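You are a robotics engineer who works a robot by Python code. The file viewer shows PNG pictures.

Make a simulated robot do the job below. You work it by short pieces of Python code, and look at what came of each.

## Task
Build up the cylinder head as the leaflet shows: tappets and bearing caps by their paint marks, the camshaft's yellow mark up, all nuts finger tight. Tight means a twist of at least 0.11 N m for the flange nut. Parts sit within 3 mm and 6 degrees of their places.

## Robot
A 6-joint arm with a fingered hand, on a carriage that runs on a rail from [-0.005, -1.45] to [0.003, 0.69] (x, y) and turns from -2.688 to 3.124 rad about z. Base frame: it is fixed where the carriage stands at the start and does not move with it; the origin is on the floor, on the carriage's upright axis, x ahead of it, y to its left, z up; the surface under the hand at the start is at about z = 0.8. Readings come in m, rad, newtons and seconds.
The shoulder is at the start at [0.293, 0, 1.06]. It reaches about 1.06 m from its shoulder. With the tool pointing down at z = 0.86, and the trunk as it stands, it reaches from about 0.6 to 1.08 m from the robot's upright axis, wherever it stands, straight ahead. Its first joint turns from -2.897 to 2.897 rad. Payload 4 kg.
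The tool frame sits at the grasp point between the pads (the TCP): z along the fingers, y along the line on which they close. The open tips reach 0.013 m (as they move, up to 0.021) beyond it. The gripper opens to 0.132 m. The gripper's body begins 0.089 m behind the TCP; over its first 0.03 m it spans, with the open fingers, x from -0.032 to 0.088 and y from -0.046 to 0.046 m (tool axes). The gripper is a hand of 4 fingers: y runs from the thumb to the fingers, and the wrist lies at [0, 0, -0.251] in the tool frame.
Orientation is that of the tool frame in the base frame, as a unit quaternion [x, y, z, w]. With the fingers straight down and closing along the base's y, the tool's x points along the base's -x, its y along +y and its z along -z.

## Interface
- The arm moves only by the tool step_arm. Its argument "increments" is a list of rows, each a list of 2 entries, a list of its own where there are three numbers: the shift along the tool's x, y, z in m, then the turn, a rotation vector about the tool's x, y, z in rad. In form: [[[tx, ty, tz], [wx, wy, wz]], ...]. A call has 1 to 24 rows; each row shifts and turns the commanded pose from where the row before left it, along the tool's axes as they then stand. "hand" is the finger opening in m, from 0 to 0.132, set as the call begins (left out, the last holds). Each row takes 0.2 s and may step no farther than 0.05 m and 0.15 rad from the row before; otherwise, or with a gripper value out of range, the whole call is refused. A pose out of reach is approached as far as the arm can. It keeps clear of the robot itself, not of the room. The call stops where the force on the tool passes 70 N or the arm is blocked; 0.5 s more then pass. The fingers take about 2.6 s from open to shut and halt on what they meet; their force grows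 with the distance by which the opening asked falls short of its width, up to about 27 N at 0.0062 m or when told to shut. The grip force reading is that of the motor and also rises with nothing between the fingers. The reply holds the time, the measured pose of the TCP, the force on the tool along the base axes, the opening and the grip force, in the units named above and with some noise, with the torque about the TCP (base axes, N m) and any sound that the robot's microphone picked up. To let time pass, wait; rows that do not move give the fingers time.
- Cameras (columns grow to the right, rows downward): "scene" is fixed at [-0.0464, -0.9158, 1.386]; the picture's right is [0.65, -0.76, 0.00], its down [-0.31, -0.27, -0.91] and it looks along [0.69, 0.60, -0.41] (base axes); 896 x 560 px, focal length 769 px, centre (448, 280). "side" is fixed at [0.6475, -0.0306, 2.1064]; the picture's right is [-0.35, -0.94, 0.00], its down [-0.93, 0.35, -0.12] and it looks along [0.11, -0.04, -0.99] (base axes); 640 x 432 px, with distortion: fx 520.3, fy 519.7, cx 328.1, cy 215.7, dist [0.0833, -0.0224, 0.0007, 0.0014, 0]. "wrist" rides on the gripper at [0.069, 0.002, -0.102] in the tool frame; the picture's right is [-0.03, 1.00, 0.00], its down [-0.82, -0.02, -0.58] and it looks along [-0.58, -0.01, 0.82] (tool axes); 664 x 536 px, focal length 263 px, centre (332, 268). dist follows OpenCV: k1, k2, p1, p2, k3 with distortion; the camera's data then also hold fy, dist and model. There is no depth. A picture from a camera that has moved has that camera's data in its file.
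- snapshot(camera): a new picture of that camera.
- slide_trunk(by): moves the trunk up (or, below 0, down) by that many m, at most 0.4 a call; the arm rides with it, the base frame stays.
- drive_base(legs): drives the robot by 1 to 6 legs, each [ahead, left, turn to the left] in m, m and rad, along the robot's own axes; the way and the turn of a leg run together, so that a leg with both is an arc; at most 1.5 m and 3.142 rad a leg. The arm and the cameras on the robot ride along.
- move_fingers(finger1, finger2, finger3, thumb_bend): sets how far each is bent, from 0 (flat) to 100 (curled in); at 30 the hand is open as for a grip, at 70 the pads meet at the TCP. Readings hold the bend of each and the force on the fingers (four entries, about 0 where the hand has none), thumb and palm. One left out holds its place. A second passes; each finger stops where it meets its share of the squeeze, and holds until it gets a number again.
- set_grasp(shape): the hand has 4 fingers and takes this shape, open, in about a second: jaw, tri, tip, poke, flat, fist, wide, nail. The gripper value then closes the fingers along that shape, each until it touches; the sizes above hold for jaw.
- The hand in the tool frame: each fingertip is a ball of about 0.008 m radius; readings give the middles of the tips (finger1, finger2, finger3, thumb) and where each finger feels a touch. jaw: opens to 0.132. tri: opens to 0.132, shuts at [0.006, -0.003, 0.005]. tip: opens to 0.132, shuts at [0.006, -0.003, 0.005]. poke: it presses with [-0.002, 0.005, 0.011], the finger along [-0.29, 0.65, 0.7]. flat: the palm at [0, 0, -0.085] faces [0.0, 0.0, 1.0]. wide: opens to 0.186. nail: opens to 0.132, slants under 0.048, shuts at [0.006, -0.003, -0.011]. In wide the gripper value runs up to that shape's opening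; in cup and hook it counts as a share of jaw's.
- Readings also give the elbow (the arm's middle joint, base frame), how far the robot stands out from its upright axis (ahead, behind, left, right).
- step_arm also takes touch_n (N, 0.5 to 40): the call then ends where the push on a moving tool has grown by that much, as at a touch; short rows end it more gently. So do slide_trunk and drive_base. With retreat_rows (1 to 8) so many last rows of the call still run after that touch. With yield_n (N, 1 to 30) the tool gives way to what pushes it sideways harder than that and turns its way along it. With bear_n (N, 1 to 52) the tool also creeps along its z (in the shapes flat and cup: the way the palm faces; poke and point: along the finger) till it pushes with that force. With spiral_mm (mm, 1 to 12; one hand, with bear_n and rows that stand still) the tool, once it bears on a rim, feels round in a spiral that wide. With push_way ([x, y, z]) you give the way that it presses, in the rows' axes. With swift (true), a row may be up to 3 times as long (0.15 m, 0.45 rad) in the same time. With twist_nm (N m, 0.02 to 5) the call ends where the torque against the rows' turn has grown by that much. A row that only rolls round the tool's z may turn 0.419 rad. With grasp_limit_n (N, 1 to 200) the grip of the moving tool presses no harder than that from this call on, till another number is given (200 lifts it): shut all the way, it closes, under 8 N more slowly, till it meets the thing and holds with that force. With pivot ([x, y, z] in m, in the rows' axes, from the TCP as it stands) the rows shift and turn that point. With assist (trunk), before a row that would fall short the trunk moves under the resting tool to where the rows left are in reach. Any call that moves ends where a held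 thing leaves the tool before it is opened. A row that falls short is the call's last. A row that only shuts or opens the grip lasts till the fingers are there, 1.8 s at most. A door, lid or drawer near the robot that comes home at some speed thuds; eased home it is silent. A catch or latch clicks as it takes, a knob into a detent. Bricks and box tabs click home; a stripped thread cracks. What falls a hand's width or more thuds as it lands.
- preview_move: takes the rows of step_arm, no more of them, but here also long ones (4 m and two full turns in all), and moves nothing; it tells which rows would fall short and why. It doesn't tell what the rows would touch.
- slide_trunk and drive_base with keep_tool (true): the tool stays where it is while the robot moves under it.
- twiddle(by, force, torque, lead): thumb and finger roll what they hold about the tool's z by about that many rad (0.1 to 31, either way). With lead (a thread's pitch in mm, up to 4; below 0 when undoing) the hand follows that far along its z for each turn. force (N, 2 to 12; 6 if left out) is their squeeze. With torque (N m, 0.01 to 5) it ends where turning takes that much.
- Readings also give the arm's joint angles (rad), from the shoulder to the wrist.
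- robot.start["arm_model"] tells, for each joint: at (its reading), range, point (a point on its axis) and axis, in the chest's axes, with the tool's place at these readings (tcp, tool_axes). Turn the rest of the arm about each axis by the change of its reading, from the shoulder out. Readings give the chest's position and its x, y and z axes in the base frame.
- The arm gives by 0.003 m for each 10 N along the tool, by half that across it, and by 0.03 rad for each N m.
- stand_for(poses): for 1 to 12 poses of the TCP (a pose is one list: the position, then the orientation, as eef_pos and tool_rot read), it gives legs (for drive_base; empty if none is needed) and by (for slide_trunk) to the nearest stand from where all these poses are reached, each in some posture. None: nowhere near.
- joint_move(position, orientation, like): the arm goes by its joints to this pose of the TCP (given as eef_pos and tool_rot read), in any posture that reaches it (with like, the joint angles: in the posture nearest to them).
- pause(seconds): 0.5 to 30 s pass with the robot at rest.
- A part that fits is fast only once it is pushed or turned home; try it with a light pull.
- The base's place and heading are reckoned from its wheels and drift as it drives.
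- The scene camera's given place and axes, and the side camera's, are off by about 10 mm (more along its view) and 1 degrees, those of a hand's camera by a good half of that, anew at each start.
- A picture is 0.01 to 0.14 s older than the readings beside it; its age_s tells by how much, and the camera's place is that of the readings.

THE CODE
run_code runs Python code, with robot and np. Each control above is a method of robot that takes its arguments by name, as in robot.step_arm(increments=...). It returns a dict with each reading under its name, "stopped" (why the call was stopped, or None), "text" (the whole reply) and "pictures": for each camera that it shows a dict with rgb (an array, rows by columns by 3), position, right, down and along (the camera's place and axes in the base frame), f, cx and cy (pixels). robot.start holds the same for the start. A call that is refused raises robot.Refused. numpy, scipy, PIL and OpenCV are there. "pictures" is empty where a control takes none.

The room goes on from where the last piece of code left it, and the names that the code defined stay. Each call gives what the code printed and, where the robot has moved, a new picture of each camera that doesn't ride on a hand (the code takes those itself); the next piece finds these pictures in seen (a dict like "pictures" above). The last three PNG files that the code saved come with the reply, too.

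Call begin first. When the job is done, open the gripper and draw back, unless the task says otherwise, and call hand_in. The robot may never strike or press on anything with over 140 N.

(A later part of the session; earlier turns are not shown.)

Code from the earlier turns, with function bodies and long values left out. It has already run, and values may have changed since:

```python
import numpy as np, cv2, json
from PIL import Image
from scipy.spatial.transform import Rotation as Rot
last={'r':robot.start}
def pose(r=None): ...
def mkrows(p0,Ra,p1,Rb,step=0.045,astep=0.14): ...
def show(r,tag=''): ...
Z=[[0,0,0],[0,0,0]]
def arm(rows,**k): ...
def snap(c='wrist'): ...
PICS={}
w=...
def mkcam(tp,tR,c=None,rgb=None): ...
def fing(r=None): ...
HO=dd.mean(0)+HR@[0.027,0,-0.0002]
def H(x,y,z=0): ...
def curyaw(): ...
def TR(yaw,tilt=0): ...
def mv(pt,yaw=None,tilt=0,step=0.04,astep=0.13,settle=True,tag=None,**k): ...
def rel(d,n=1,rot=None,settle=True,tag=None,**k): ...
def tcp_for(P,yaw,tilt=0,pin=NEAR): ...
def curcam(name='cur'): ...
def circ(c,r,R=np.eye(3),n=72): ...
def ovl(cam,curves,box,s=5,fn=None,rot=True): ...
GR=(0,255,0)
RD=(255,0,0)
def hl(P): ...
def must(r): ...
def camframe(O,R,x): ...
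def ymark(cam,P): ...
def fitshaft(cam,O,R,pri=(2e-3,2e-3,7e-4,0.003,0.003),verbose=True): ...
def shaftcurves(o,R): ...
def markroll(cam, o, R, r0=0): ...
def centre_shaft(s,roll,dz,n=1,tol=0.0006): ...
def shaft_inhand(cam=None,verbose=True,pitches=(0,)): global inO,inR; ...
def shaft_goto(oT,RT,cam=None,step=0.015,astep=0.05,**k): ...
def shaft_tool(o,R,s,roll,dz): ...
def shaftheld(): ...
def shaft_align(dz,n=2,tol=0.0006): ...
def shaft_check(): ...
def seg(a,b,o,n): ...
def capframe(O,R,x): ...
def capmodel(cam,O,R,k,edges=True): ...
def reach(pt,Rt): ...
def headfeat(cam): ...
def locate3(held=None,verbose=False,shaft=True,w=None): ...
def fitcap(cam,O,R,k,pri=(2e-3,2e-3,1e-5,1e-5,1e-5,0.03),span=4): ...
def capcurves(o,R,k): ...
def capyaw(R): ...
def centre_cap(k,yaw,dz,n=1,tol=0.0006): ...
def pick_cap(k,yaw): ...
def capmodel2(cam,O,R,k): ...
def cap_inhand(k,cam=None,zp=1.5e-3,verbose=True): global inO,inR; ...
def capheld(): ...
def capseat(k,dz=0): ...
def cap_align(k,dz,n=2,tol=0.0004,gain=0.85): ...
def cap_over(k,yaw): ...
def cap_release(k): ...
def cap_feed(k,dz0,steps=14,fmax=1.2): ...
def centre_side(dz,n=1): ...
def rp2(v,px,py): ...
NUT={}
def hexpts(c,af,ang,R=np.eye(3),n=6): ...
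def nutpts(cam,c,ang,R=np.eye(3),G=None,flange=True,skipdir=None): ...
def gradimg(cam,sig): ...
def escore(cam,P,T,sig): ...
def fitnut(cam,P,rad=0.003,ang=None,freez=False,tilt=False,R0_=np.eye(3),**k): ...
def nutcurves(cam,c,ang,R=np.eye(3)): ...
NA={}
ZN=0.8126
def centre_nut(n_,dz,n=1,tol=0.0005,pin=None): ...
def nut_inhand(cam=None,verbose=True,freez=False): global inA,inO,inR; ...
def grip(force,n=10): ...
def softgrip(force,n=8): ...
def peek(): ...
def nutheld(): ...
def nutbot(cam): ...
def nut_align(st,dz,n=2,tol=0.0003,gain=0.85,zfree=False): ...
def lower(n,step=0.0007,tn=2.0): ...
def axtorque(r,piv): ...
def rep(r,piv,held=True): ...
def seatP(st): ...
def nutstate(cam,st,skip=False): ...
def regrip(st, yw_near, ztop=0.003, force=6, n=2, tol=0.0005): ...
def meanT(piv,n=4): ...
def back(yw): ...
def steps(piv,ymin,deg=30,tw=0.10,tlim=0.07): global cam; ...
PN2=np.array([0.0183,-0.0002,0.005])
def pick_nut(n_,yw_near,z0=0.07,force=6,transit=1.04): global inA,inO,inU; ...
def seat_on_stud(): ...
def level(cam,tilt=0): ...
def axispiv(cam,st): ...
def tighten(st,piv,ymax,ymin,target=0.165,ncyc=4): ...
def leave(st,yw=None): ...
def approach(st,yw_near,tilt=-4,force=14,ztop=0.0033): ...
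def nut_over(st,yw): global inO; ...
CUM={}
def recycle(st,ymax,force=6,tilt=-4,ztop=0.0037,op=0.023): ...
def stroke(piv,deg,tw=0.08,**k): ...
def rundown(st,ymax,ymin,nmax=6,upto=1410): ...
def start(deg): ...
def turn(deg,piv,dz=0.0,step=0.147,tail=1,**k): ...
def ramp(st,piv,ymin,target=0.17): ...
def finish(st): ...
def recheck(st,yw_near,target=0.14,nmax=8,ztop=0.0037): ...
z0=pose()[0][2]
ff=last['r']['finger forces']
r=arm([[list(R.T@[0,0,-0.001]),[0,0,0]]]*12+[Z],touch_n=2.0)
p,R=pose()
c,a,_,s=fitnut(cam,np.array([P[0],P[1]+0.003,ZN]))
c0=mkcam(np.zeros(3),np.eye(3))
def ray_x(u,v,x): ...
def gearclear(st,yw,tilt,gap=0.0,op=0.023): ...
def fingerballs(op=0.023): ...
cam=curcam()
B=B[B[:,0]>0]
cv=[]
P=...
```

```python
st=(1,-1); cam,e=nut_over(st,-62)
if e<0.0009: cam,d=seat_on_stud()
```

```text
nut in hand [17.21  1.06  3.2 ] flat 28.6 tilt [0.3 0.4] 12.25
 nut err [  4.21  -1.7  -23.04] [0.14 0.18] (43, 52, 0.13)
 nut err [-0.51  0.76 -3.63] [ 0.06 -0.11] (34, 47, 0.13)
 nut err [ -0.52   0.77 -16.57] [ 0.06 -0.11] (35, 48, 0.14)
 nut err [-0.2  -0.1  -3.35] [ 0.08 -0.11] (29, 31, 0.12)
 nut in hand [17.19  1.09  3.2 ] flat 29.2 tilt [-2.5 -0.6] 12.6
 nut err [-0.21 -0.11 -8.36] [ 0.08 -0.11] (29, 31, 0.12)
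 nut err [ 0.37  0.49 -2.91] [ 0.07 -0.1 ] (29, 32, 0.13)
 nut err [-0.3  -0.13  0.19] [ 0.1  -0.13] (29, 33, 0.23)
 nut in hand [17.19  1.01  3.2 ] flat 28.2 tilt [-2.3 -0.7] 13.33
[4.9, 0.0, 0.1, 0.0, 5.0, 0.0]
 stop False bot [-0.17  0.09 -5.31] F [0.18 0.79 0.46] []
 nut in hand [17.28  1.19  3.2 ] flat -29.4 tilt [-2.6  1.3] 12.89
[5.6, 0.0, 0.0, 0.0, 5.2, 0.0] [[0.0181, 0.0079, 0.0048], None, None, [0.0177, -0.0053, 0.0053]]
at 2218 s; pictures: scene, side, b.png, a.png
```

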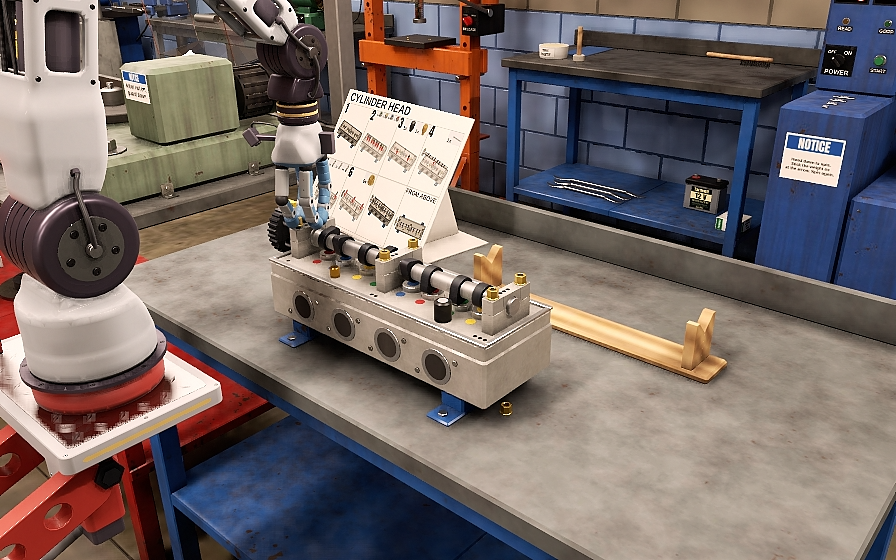

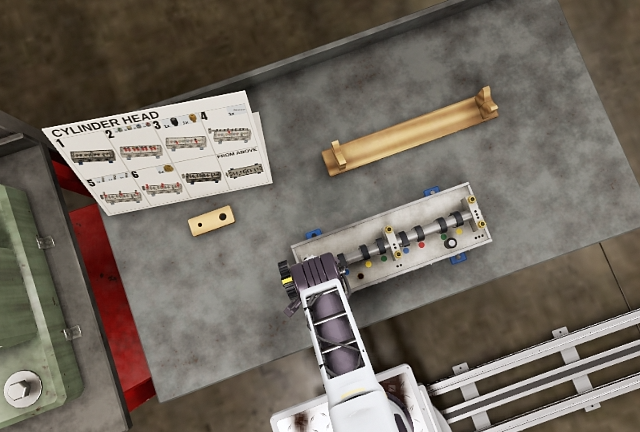

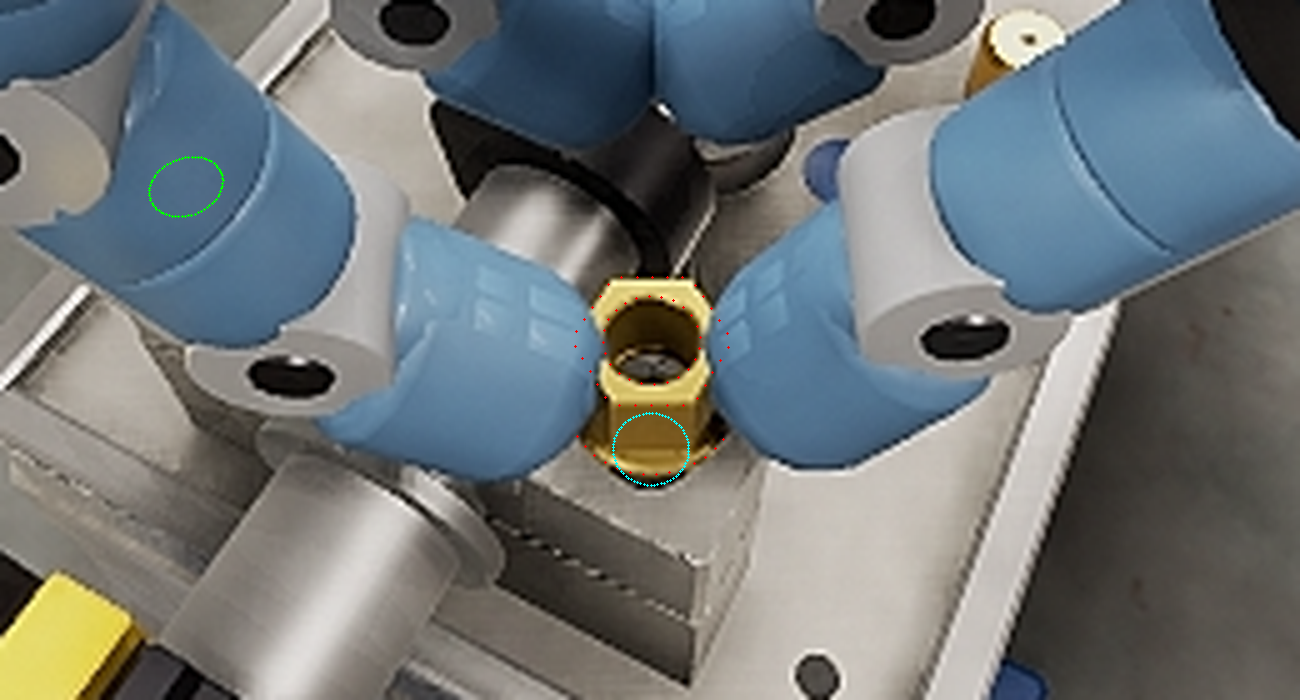

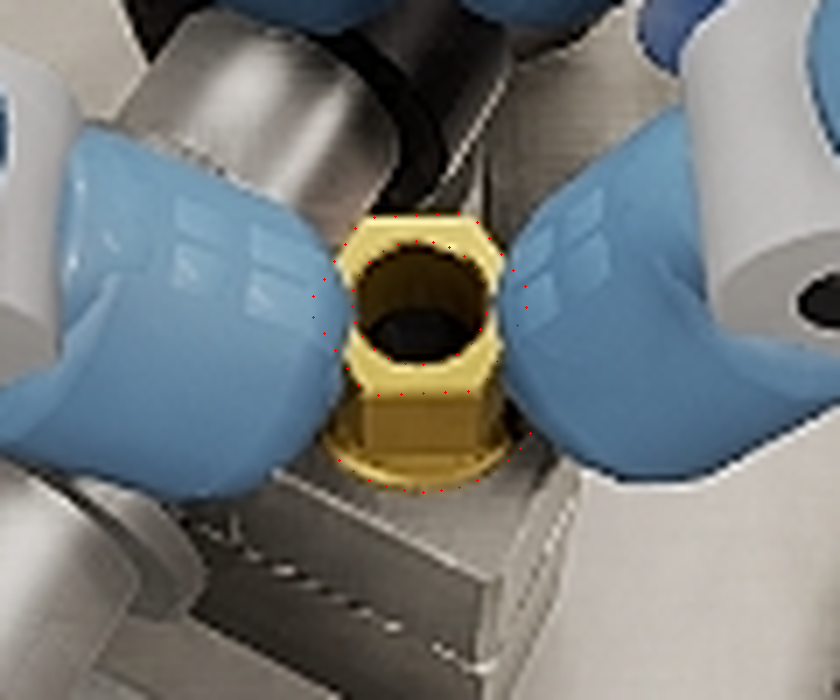

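```python
cam=lower(4,0.0005,2.5)
r=start(78)
if not r['stopped']: piv,done=rundown(st,-70,-140,8); print(done)
```

```text
stop True bot [-0.17  0.36 -5.79] F [0.16 0.03 1.39] []
 nut in hand [16.91  1.08  3.2 ] flat 28.5 tilt [-2.5 -0.1] 13.22
   turned to -139.8 F [0.8, -0.4, -0.2] Tax 0.054 6.0 5.8  []
  nut gap 3.93 mm ang 43.1 lat 0.06 score 13.6
   total 74; grip at yaw -77.0 (pred -76.8) err [ 0.3 -0.6  0. ] 5.7 5.0 [0.6, -0.5, -0.1]
   turned to -140.1 F [-0.2, 1.3, -0.7] Tax 0.021 5.4 6.1  []
  nut gap 3.72 mm ang 43.2 lat -0.07 score 13.4
   total 134; grip at yaw -76.8 (pred -77.1) err [-0.3 -0.4  0.3] 5.6 6.5 [-0.6, -0.9, 0.4]
   turned to -140.1 F [-1.4, 1.3, 0.1] Tax -0.003 5.5 6.8  []
  nut gap 3.35 mm ang 44.5 lat 0.09 score 12.6
   total 192; grip at yaw -77.2 (pred -77.1) err [ 0.4 -0.2  0.7] 5.4 5.0 [1.2, -0.4, -0.1]
   turned to -139.9 F [-1.6, 0.0, -0.3] Tax 0.022 5.4 5.8  []
  nut gap 2.97 mm ang 44.1 lat 0.02 score 13.2
   total 253; grip at yaw -76.7 (pred -76.9) err [-0.6  0.1  0.2] 5.3 5.4 [0.2, -0.6, -0.3]
   turned to -140.0 F [-1.4, 1.6, 1.6] Tax -0.008 4.8 6.9  []
  nut gap 3.14 mm ang 44.9 lat 0.09 score 12.9
   total 312; grip at yaw -77.2 (pred -77.0) err [ 0.5 -0.3  0. ] 6.4 5.8 [-0.1, 0.5, 0.7]
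   turned to -140.1 F [-1.7, 2.2, -0.1] Tax -0.009 5.6 7.4  []
  nut gap 2.78 mm ang 43.8 lat 0.03 score 12.9
   total 373; grip at yaw -77.0 (pred -77.1) err [-0.1 -0.4 -0.4] 5.8 7.5 [-2.5, -0.6, 0.2]
   turned to -139.9 F [-1.7, 2.7, 2.0] Tax 0.025 5.9 8.9  []
  nut gap 2.48 mm ang 45.0 lat -0.03 score 12.9
   total 432; grip at yaw -76.8 (pred -76.9) err [ 0.  -0.4 -0.4] 5.7 5.7 [-0.5, -0.7, 0.2]
   turned to -139.8 F [-1.2, 0.6, 0.3] Tax 0.038 5.3 6.1  []
  nut gap 2.49 mm ang 44.9 lat -0.03 score 12.7
   total 492; grip at yaw -77.0 (pred -76.8) err [-0.   0.4 -0.1] 5.9 5.7 [-0.6, -0.2, -0.2]
   turned to -140.3 F [0.0, -1.6, 0.3] Tax 0.002 6.4 5.6  []
False
at 2296 s; pictures: scene, side, a.png
```

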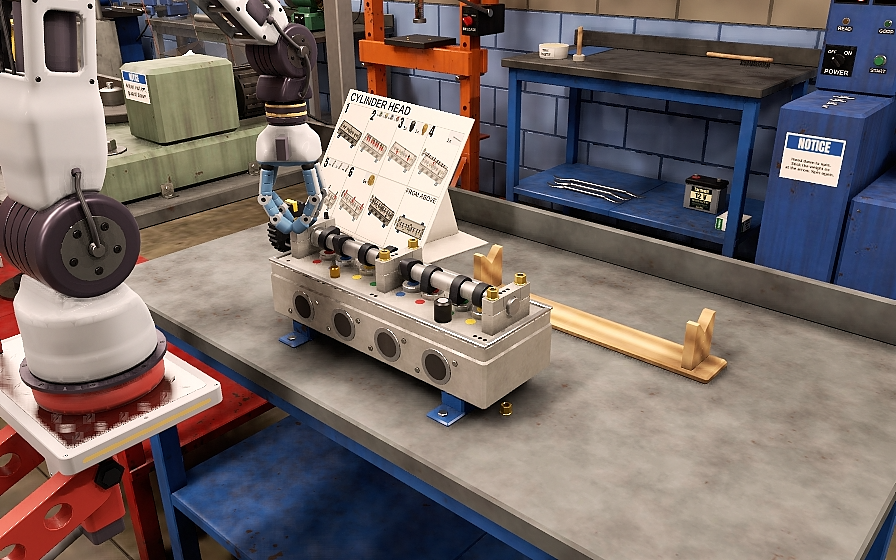

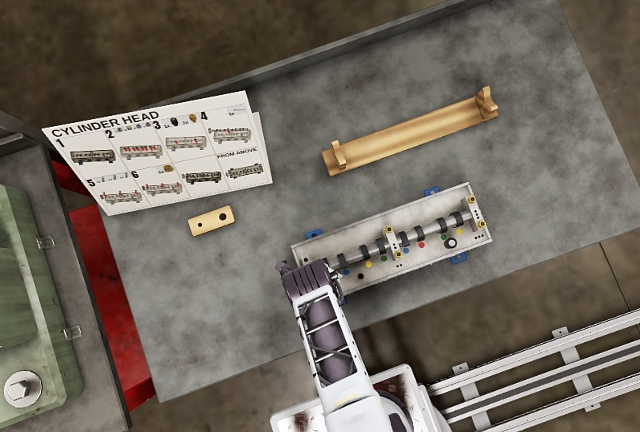

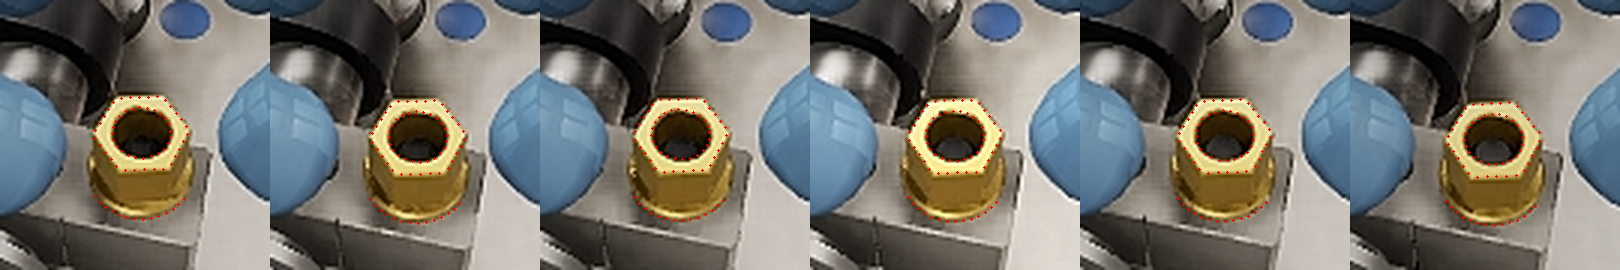

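```python
piv,done=rundown(st,-70,-140,10); print(done)
```

```text
nut gap 2.11 mm ang 42.8 lat 0.09 score 13.0
   total 554; grip at yaw -77.1 (pred -77.3) err [-0.  -0.2  0.2] 6.0 5.9 [0.3, -0.3, -0.2]
   turned to -139.9 F [1.0, -0.8, -0.7] Tax -0.008 7.0 6.0  []
  nut gap 1.89 mm ang 43.9 lat -0.00 score 13.3
   total 613; grip at yaw -77.0 (pred -76.9) err [-0.3  0.3 -0.4] 5.3 5.0 [1.0, 0.5, 0.8]
   turned to -140.0 F [-0.4, -0.7, -0.2] Tax 0.035 5.7 5.5  []
  nut gap 1.70 mm ang 43.3 lat -0.10 score 12.8
   total 673; grip at yaw -76.9 (pred -77.0) err [0.5 0.9 0.4] 5.8 6.8 [0.0, -0.9, -0.1]
   turned to -139.8 F [-0.5, -1.5, 0.5] Tax -0.024 7.1 6.0  []
  nut gap 1.54 mm ang 44.8 lat -0.07 score 13.1
   total 732; grip at yaw -77.1 (pred -76.8) err [-0.2 -0.2  0.3] 6.1 5.6 [0.4, 0.7, 0.3]
   turned to -139.9 F [-0.7, -0.1, 0.0] Tax 0.003 5.8 6.4  []
  nut gap 1.17 mm ang 44.3 lat -0.03 score 12.8
   total 792; grip at yaw -76.9 (pred -76.9) err [0.2 0.3 0.2] 6.8 7.4 [-0.8, 0.4, 0.1]
   turned to -140.2 F [-0.6, -0.6, 0.5] Tax 0.021 6.8 7.5  []
  nut gap 0.83 mm ang 42.7 lat 0.01 score 13.6
   total 854; grip at yaw -77.0 (pred -77.2) err [-1.   0.2 -0.4] 5.1 4.7 [-0.2, -0.3, 0.3]
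   turned to -139.9 F [0.3, -0.1, 0.6] Tax 0.025 6.5 6.4  []
  nut gap 0.75 mm ang 42.8 lat -0.02 score 13.2
   total 914; grip at yaw -77.2 (pred -76.9) err [ 0.3  0.5 -0.4] 6.0 6.2 [-0.3, 0.3, 0.1]
   turned to -139.6 F [0.4, -0.1, 1.4] Tax 0.036 6.4 6.7  []
  nut gap 0.58 mm ang 43.9 lat -0.02 score 13.4
   total 973; grip at yaw -77.0 (pred -76.6) err [0.  0.1 0.6] 4.5 4.4 [1.0, 0.0, 1.4]
   turned to -139.7 F [-1.3, -1.7, -0.5] Tax 0.008 4.9 5.1  []
  nut gap 0.41 mm ang 44.1 lat 0.04 score 13.3
   total 1033; grip at yaw -76.8 (pred -76.7) err [-0.2  0.4 -0.7] 4.6 5.0 [-0.6, 0.1, -0.2]
   turned to -139.7 F [-0.5, -1.4, 0.2] Tax 0.033 5.5 5.0  []
  nut gap 0.17 mm ang 45.2 lat 0.12 score 13.3
   total 1092; grip at yaw -77.1 (pred -76.7) err [-0.1  0.2 -0.5] 4.9 4.4 [0.5, -0.7, -0.5]
   turned to -140.0 F [-1.7, -0.4, 0.2] Tax 0.005 4.7 5.8  []
False
at 2389 s; pictures: scene, side, a.png
```

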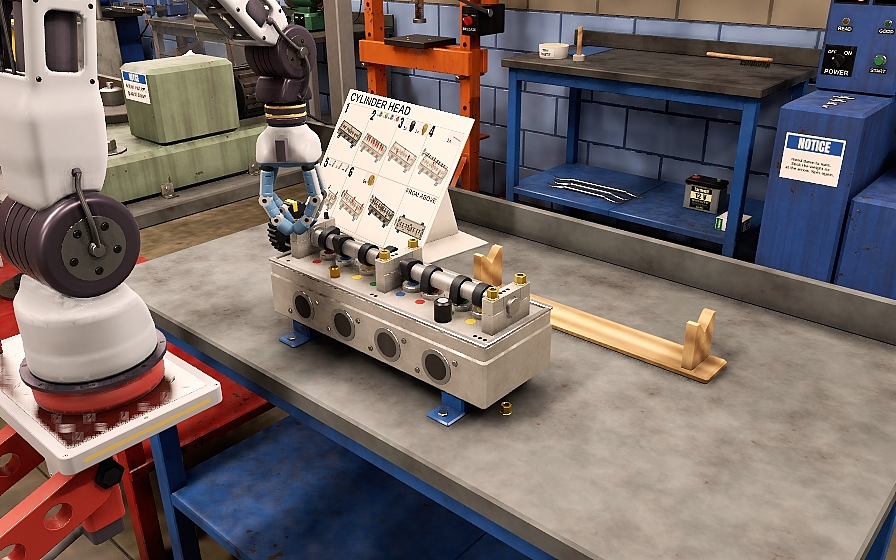

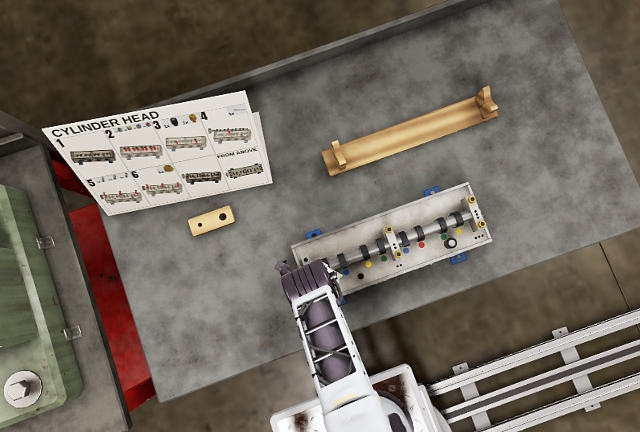

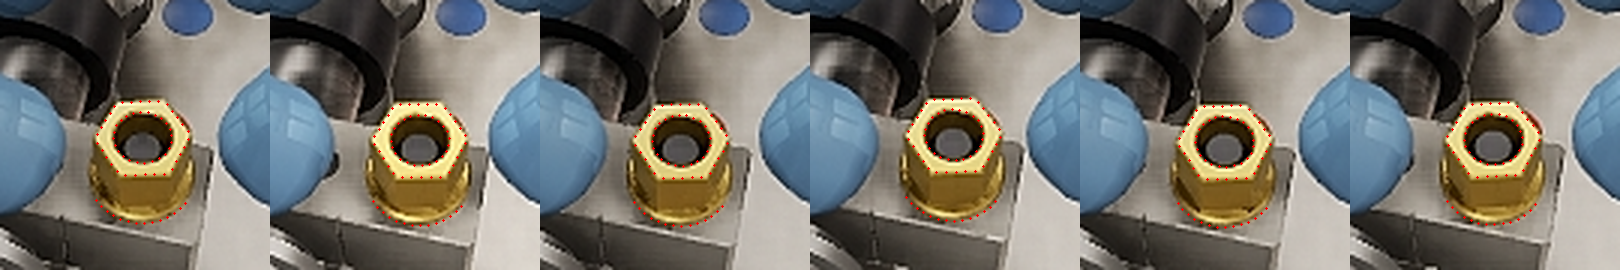

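```python
print(last['r']['stopped'],CUM[st])
if not last['r']['stopped'] and np.linalg.norm(last['r']['wrist_force'])<6:
    piv,done=rundown(st,-70,-140,7,upto=1425); print(done,curyaw())
```

```text
None {'tot': np.float64(1091.555372989364), 'a': np.float64(45.19832317559994), 'pend': np.float64(59.88358062146932)}
  nut gap -0.12 mm ang 46.6 lat 0.19 score 13.2
   total 1150; grip at yaw -73.2 (pred -77.0) err [-0.5  0.2  0.7] 5.0 6.0 [-1.2, -0.2, 0.1]
   turned to -140.1 F [-2.7, 1.4, 0.1] Tax 0.028 4.5 7.0  []
  nut gap -0.26 mm ang 44.9 lat 0.06 score 13.2
   total 1212; grip at yaw -77.1 (pred -77.1) err [0.  0.4 0. ] 5.3 5.3 [0.4, -0.2, -0.2]
   turned to -139.7 F [0.2, -0.8, -0.5] Tax 0.013 5.9 5.0  []
  nut gap -0.22 mm ang 44.3 lat 0.09 score 13.7
   total 1272; grip at yaw -76.8 (pred -76.7) err [-0.   0.3 -0. ] 4.9 5.0 [0.5, -0.1, 0.1]
   turned to -140.2 F [0.6, 0.3, -0.1] Tax 0.003 5.4 5.1  []
  nut gap -0.70 mm ang 45.5 lat -0.05 score 13.9
   total 1331; grip at yaw -74.6 (pred -77.2) err [0.5 0.1 0.3] 7.3 5.9 [1.1, 0.1, 0.4]
   turned to -140.0 F [-1.4, 0.7, 0.1] Tax 0.025 6.2 7.4  []
  nut gap -0.60 mm ang 42.0 lat -0.01 score 13.5
   total 1395; grip at yaw -77.2 (pred -77.0) err [0.8 0.4 0.3] 4.6 4.6 [-0.5, 0.1, -0.4]
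   turned to -107.3 F [-0.4, 0.3, -0.8] Tax 0.041 4.8 5.2  []
  nut gap 0.09 mm ang 15.8 lat 0.07 score 11.2
   total 1421; grip at yaw -104.3 (pred -104.3) err [ 0.  -1.1 -0.1] 4.9 4.9 [0.1, -0.2, 0.4]
True -104.32115544900373
at 2444 s; pictures: scene, side, a.png
```

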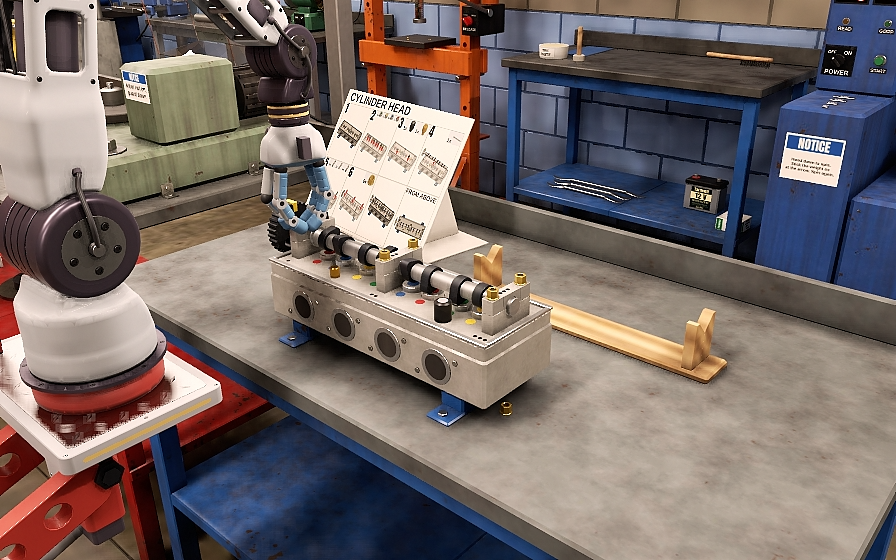

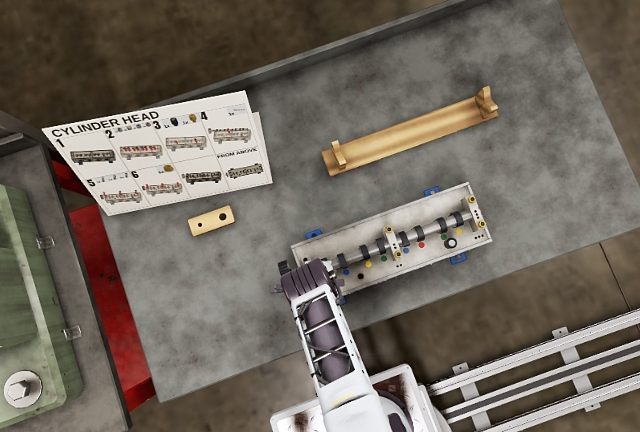

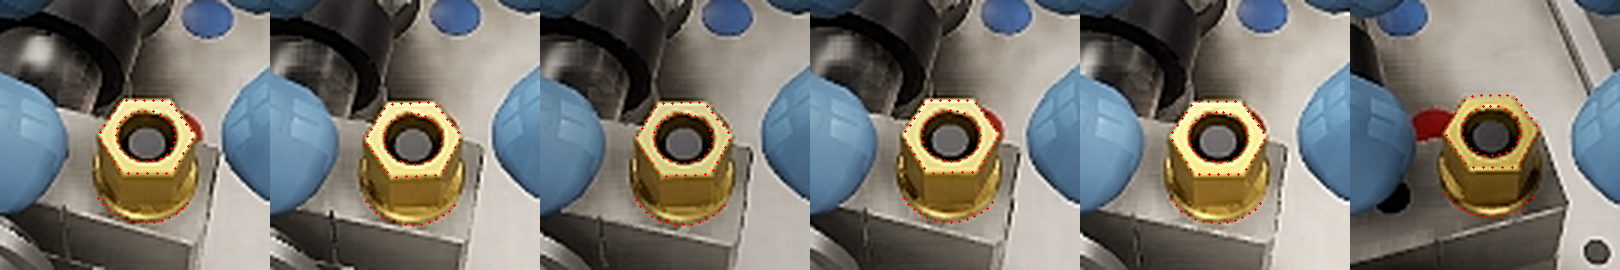

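```python
softgrip(16); t=ramp(st,piv,-144,target=0.16)
if not t:
    piv,gap,a=recycle(st,-70,force=20,ztop=0.0037); t=ramp(st,piv,-146,target=0.16)
if t: finish(st)
```

```text
T0 -0.006 [-0.6  0.5 -0.2]
   yaw -116.2 hand total 1433 T 0.020 [-1.7  1.6 -0.1] 13.0 15.6  []
   yaw -128.2 hand total 1445 T 0.032 [-0.9 -0.7  0.2] 14.3 14.5  []
   yaw -140.2 hand total 1457 T 0.062 [-0.9  0.7 -2.1] 13.7 15.0  []
  nut gap -0.65 mm ang 49.1 lat 0.08 score 13.4
   total 1448; grip at yaw -71.1 (pred -77.2) err [-0.5 -0.4  0.1] 16.5 16.1 [0.5, -0.4, 0.1]
   T0 0.004 [ 1.1 -0.6  0.3]
   yaw -83.0 hand total 1460 T 0.067 [0.2 1.1 0.4] 17.8 17.3  []
   yaw -94.8 hand total 1471 T 0.083 [-0.1 -0.5  0. ] 18.0 18.1  []
   yaw -100.5 hand total 1477 T 0.086 [ 1.  -0.5 -0.4] 19.8 18.3  []
   yaw -106.6 hand total 1483 T 0.109 [ 2.2 -0.6  0.1] 19.5 17.4  []
   yaw -112.6 hand total 1489 T 0.112 [ 2.6  0.4 -0. ] 20.6 18.1  []
   yaw -118.5 hand total 1495 T 0.150 [ 2.1 -2.  -0.3] 21.0 18.5  []
   yaw -124.4 hand total 1501 T 0.168 [ 0.2 -0.9  0.1] 20.2 19.8  []
   confirm 0.164
  nut gap -0.50 mm ang 9.2 lat 0.15 score 10.7
final total 1488 0.164
at 2499 s; pictures: scene, side, a.png, b.png
```

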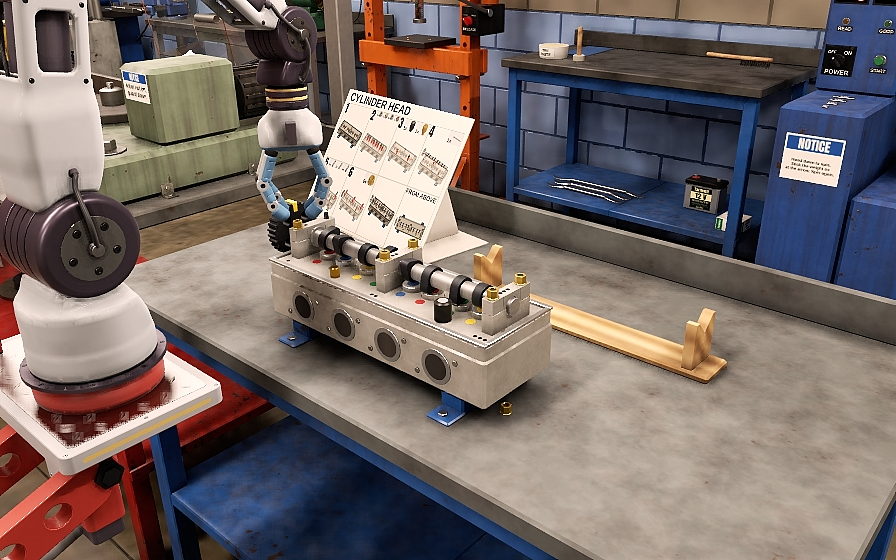

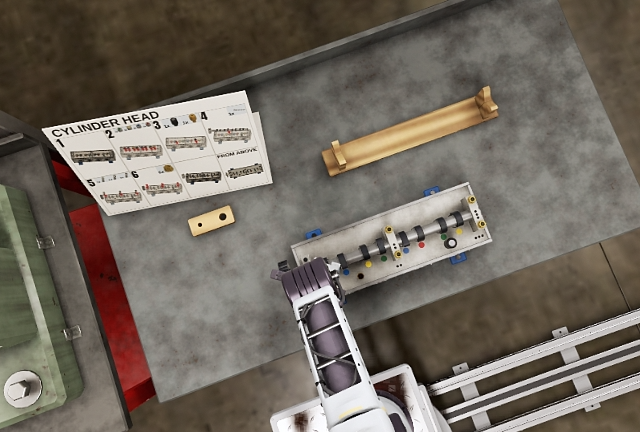

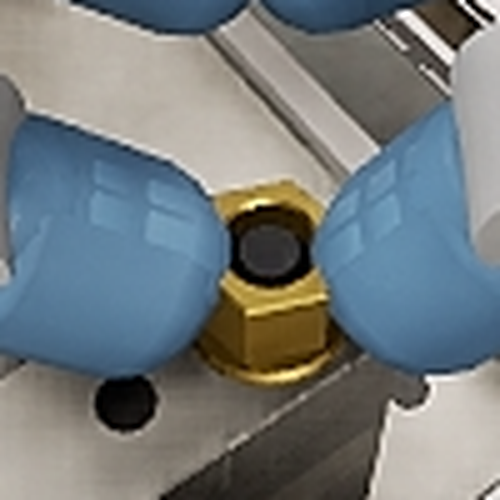

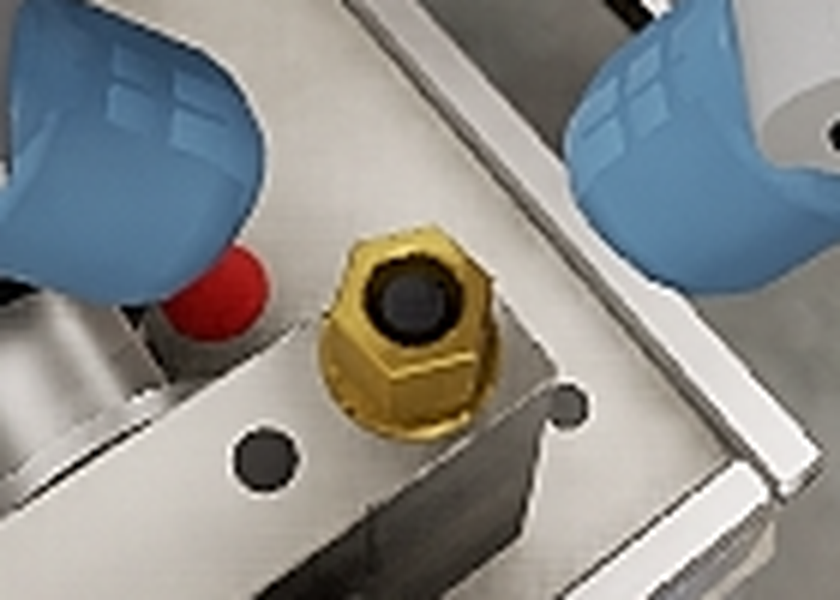

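```python
p,R=pose(); must(rel([0,0,1.07-p[2]],n=3,settle=False))
must(mv([0.66,-0.50,1.07],-50,0,hand=0.024,settle=False)); must(mv([0.62,-0.56,0.95],-50,0))
ims=[]
for b in (0,10,20,30,45,60,85,100):
    r=robot.move_fingers(finger1=b,finger2=min(b,65) if b<70 else b,finger3=min(b,30),thumb_bend=min(b,30)) if False else None
for f1,f2,f3,th in ((100,100,0,0),(100,100,15,10),(100,100,30,20),(100,100,45,35)):
    r=robot.move_fingers(finger1=f1,finger2=f2,finger3=f3,thumb_bend=th); r=robot.pause(1.0); last['r']=r; fing(r)
    s=snap('scene'); ims.append(np.array(Image.fromarray(s['rgb']).crop((520,220,720,440)).resize((400,440),Image.LANCZOS)))
Image.fromarray(np.hstack(ims)).save('a.png')
w=snap('wrist'); Image.fromarray(w['rgb'][::-1,::-1]).save('b.png')
```

```text
Traceback (most recent call last):
  File "code146", line 7, in <module>
    r=robot.move_fingers(finger1=f1,finger2=f2,finger3=f3,thumb_bend=th); r=robot.pause(1.0); last['r']=r; fing(r)
                                                                            ~~~~~~~~~~~^^^^^
TypeError: Robot.__getattr__.<locals>.call() takes 0 positional arguments but 1 was given
at 2506 s; pictures: scene, side
```

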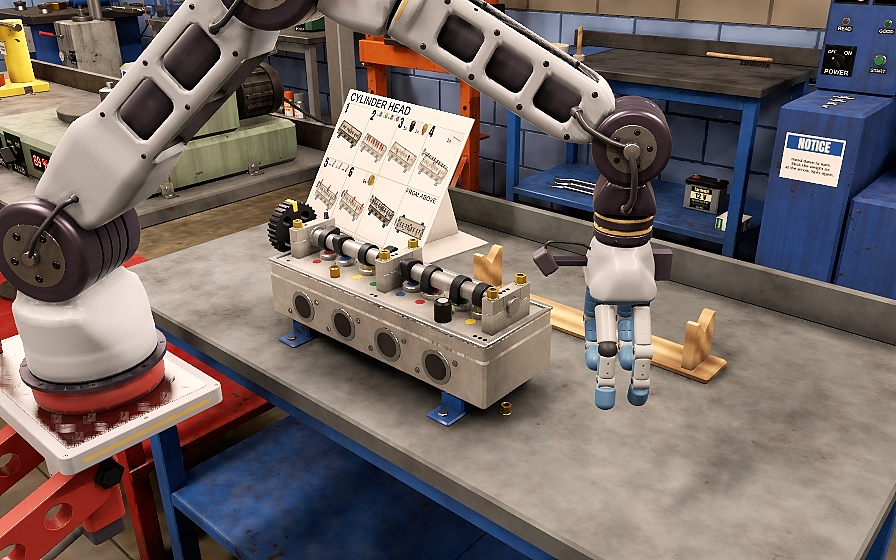

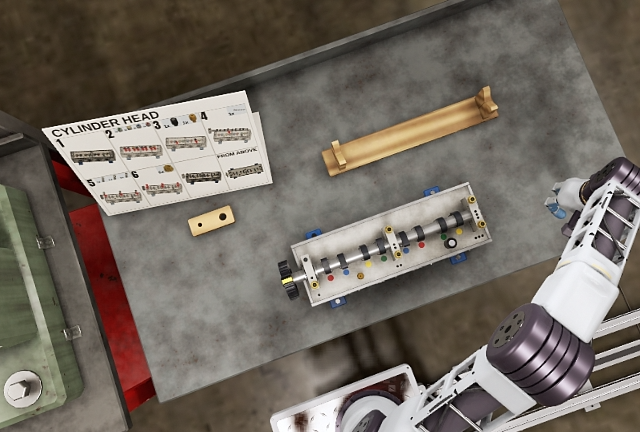

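```python
last['r']=robot.pause(seconds=0.5); must(mv([0.62,-0.56,0.95],-135,0))
ims=[]
for f1,f2,f3,th in ((100,100,0,0),(100,100,20,10),(100,100,40,30),(85,85,60,50),(100,100,100,0)):
    r=robot.move_fingers(finger1=f1,finger2=f2,finger3=f3,thumb_bend=th); r=robot.pause(seconds=1.5); last['r']=r; fing(r)
    s=snap('scene'); ims.append(np.array(Image.fromarray(s['rgb']).crop((530,240,730,440)).resize((360,360),Image.LANCZOS)))
Image.fromarray(np.hstack(ims)).save('a.png')
w=snap('wrist'); Image.fromarray(w['rgb'][::-1,::-1]).save('b.png')
```

```text
w 0.0686 g 0.0 fingers bend [100.0, 100.0, 0.0, 0.0] tips [[18.5, -22.0, -43.4], [-17.7, -22.8, -44.7], [-18.4, -103.5, -12.4], [18.3, -99.0, -9.7]] ff [0.0, 0.0, 0.0, 0.0, 0.0, 0.0]
 w 0.0661 g 0.0 fingers bend [100.0, 100.0, 20.0, 7.0] tips [[18.5, -22.0, -43.4], [-17.7, -22.8, -44.7], [-18.0, -84.8, -0.4], [18.8, -93.9, -6.1]] ff [0.0, 0.1, 0.0, 0.0, 0.0, 0.0]
 w 0.0564 g 0.1 fingers bend [100.0, 100.0, 40.0, 24.0] tips [[18.5, -22.0, -43.4], [-17.7, -22.8, -44.7], [-18.6, -58.2, 4.8], [17.7, -73.7, 5.7]] ff [0.1, 0.1, 0.0, 0.0, 0.0, 0.1]
 w 0.0312 g 0.1 fingers bend [85.0, 85.0, 60.0, 32.0] tips [[17.3, -13.4, -15.9], [-18.1, -14.1, -16.4], [-17.2, -24.4, 6.0], [18.3, -54.2, 7.2]] ff [0.0, 0.1, 0.0, 0.1, 0.0, 0.1]
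 w 0.0684 g 0.0 fingers bend [100.0, 99.0, 83.0, 0.0] tips [[18.5, -21.8, -43.7], [-18.1, -19.2, -43.7], [-17.8, 9.8, -15.8], [18.1, -97.3, -11.2]] ff [0.1, 0.1, 0.0, 0.0, 0.1, 0.1]
at 2522 s; pictures: scene, side, a.png, b.png
```

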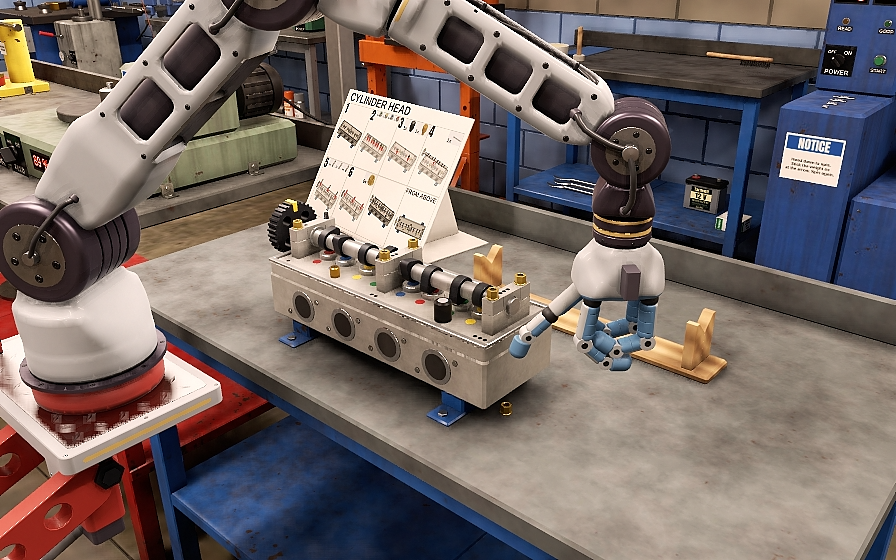

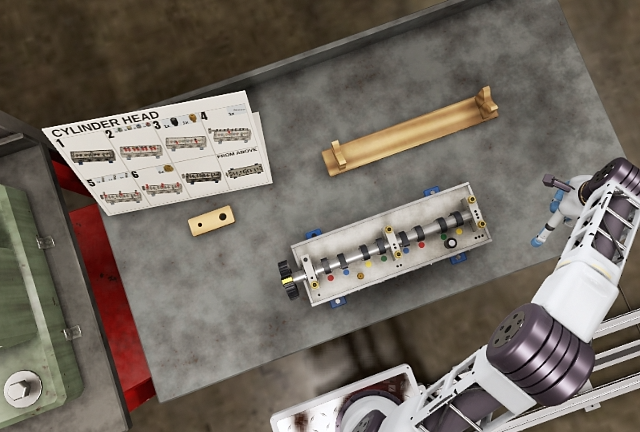

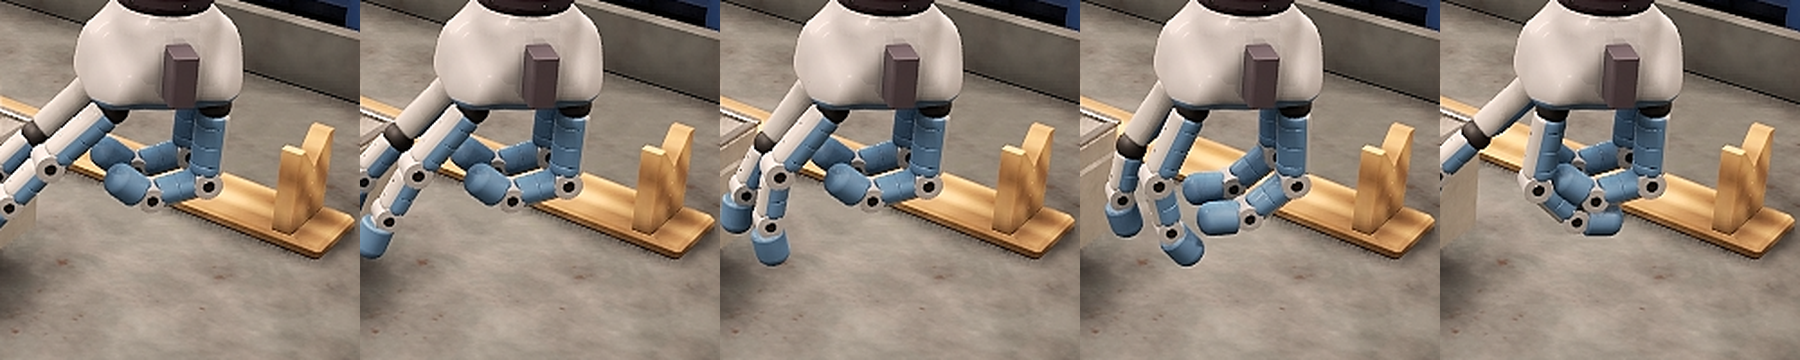

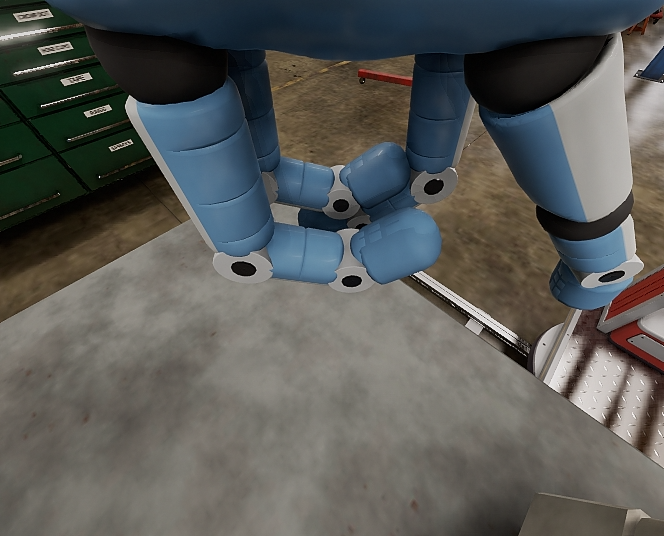

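```python
r=robot.move_fingers(finger1=100,finger2=100,finger3=48,thumb_bend=48); r=robot.pause(seconds=2); last['r']=r; fing(r)
r=robot.move_fingers(finger3=48,thumb_bend=48); r=robot.pause(seconds=2); last['r']=r; fing(r)
w=curcam(); Image.fromarray(w['rgb'][::-1,::-1]).save('b.png')
ims=[]
for k in ('wallA','wallB'):
    cm=PICS[k]; L=np.array([H(x,-0.22,0.834-HO[2]) for x in np.linspace(-0.06,0.06,25)]); L2=np.array([H(x,-0.22,0.925-HO[2]) for x in np.linspace(-0.06,0.06,25)])
    ims.append(ovl(cm,[(L,GR),(L2,RD)],(182,220,482,450),3))
Image.fromarray(np.hstack(ims)).save('a.png')
def HR_(az,th,sx=-1):
    z=np.array([np.cos(np.radians(az))*np.sin(np.radians(th)),np.sin(np.radians(az))*np.sin(np.radians(th)),-np.cos(np.radians(th))])
    x=np.array([sx*np.sin(np.radians(az)),-sx*np.cos(np.radians(az)),0]); return np.c_[x,np.cross(z,x),z]
for az in (90,75,60):
    for th in (80,70):
        R=HR_(az,th); T=np.array([0.648,-0.3985,0.82])-R@np.array([0.018,-0.048,0.005])
        print(az,th,T,robot.stand_for(poses=[list(T)+list(Rot.from_matrix(R).as_quat())])['text'][:300])
```

```text
w 0.0534 g 0.0 fingers bend [100.0, 100.0, 48.0, 31.0] tips [[18.5, -21.8, -43.7], [-18.1, -21.0, -44.8], [-18.3, -45.1, 4.7], [17.9, -68.1, 7.1]] ff [0.1, 0.0, 0.0, 0.1, 0.0, 0.0]
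 w 0.0402 g 0.0 fingers bend [100.0, 100.0, 48.0, 35.0] tips [[18.5, -21.8, -43.7], [-18.1, -21.0, -44.8], [-18.3, -45.1, 4.7], [18.0, -46.9, 5.7]] ff [0.0, 0.1, 0.2, 0.0, 0.1, 0.1]
90 80 [ 0.666  -0.3951  0.8681] legs: [[-0.0006, -0.15, 0.0]]
by: 0.0
90 70 [ 0.666  -0.3868  0.8668] legs: [[-0.0006, -0.15, 0.0]]
by: 0.0
75 80 [ 0.6663 -0.3999  0.8681] legs: [[-0.0003, -0.0787, 0.0]]
by: -0.1
75 70 [ 0.6684 -0.3918  0.8668] legs: [[-0.0003, -0.0787, 0.0]]
by: 0.0
60 80 [ 0.6653 -0.4045  0.8681] legs: [[-0.0003, -0.0787, 0.0]]
by: 0.0
60 70 [ 0.6694 -0.3974  0.8668] legs: []
by: -0.1
at 2529 s; pictures: scene, side, b.png, a.png
```

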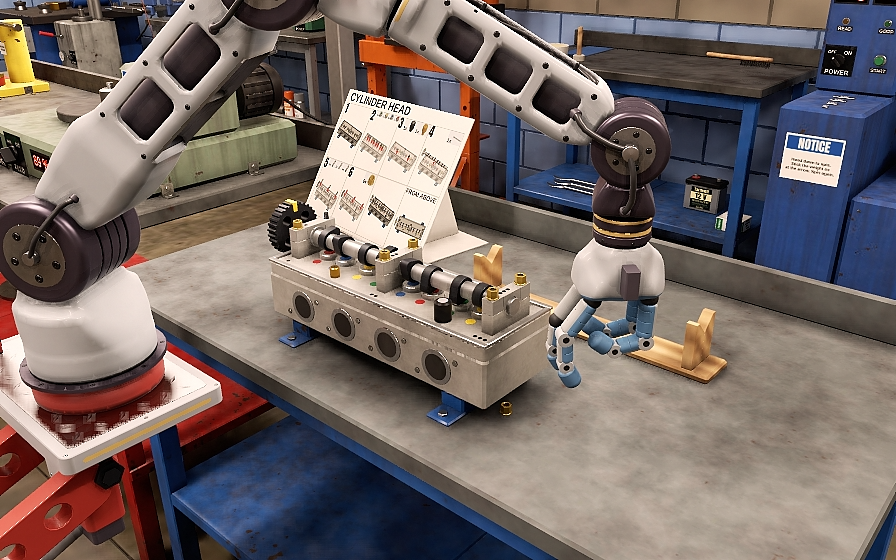

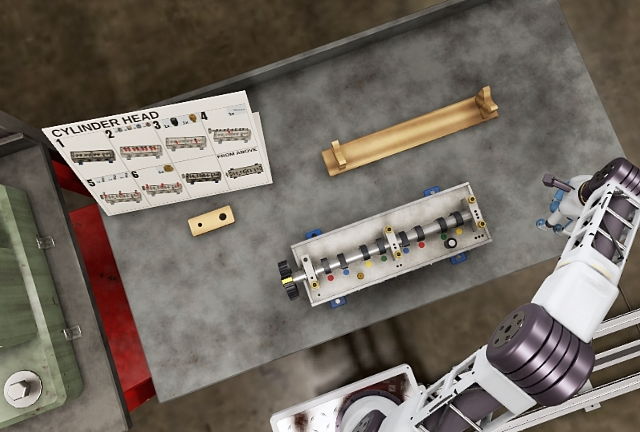

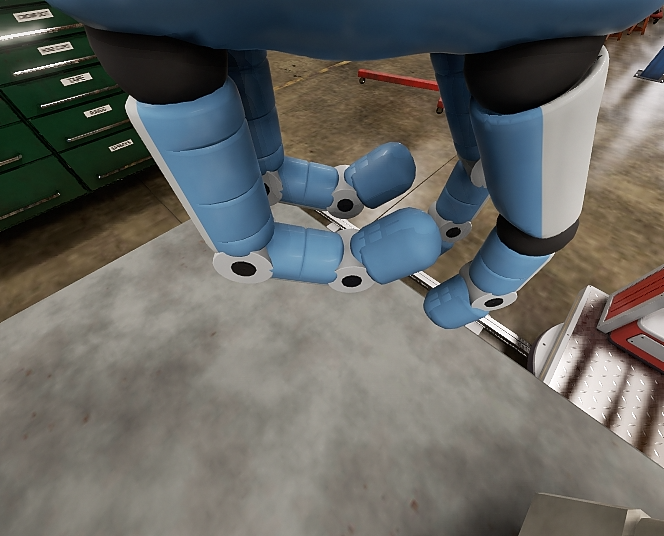

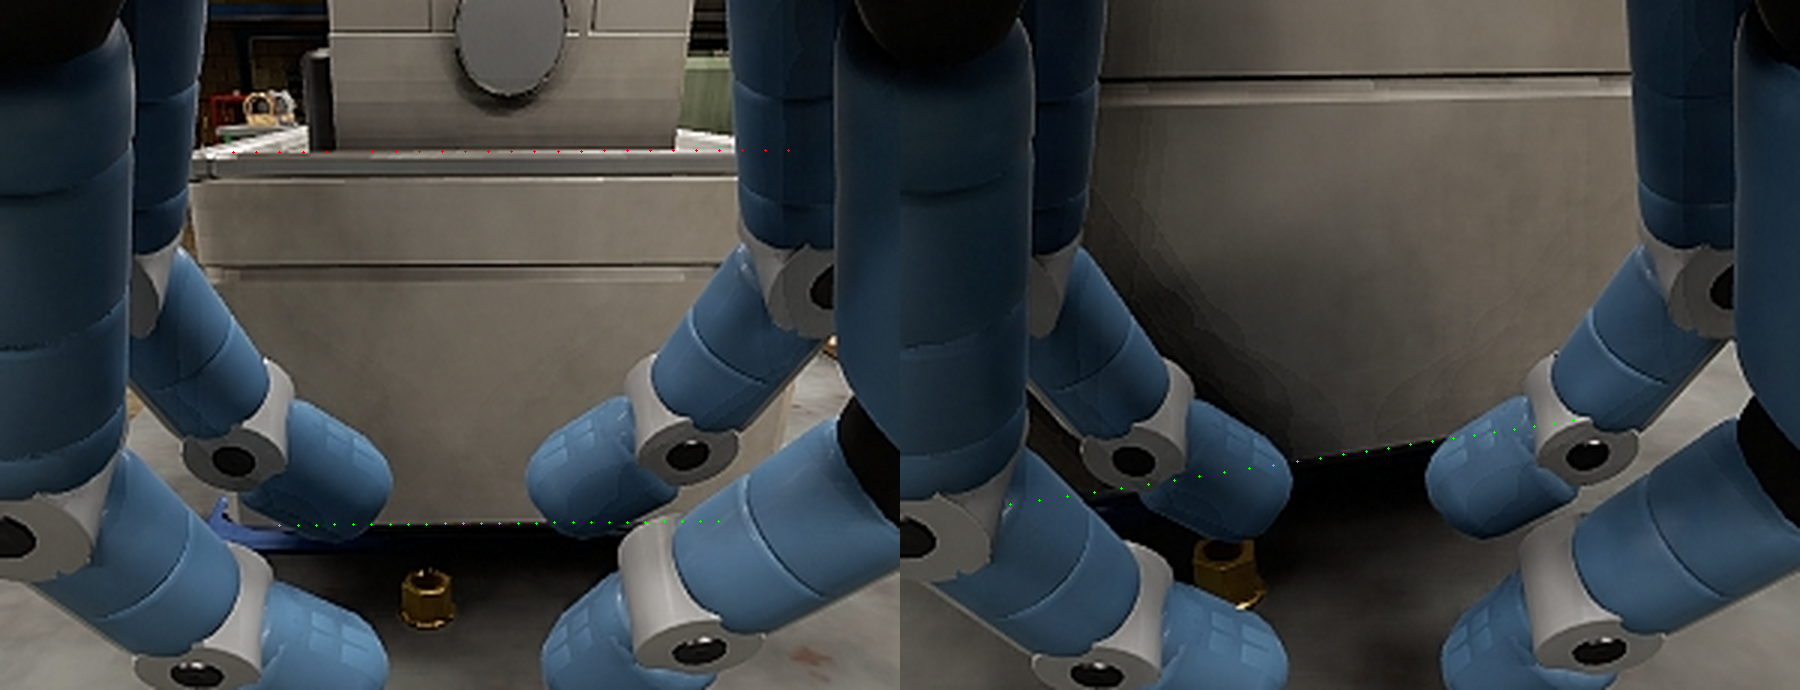

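```python
am=robot.start['arm_model']; print({k:(v if k!='joints' else None) for k,v in am.items()})
for j in am['joints']: print(j)
print(last['r']['text'])
for az,th in ((60,80),(50,80),(45,85),(40,85),(50,88)):
    R=HR_(az,th); T=np.array([0.648,-0.3985,0.82])-R@np.array([0.018,-0.047,0.0057]); p,Rc=pose()
    print(az,th,robot.preview_move(increments=mkrows(p,Rc,T,R,step=0.3,astep=0.6))['text'][:500],'\n')
```

```text
{'at': [-0.46234, -0.36966, 0.0, 2.06612, -0.00017, 1.44513, -1.10846], 'range': [[-2.86234, 2.86234], [-1.46608, 2.05949], [0.0, 0.0], [0.03491, 2.56563], [-2.86234, 2.86234], [-2.00713, 2.00713], [-3.00197, 3.00197]], 'point': [[0.0, 0.0, -0.1625], [0.0, 0.0, 0.0], [-0.0411, -0.0205, 0.1186], [-0.1037, -0.0517, 0.4098], [0.0077, 0.0038, 0.4345], [0.2347, 0.117, 0.4024], [0.2347, 0.117, 0.3324]], 'axis': [[0.0, 0.0, -1.0], [-0.446, 0.895, 0.0], [0.0, 0.0, 0.0], [-0.446, 0.895, 0.0], [0.888, 0.4425, -0.1254], [-0.446, 0.895, -0.0001], [0.0, -0.0001, -1.0]], 'slides': [False, False, False, False, False, False, False], 'tcp': [0.2347, 0.1169, 0.1511], 'tool_axes': [[-1.0, 0.0, 0.0], [0.0, 1.0, -0.0001], [0.0, -0.0001, -1.0]]}
Traceback (most recent call last):
  File "code149", line 2, in <module>
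    for j in am['joints']: print(j)
             ~~^^^^^^^^^^
KeyError: 'joints'
at 2529 s; pictures: none, as the robot has not moved
```

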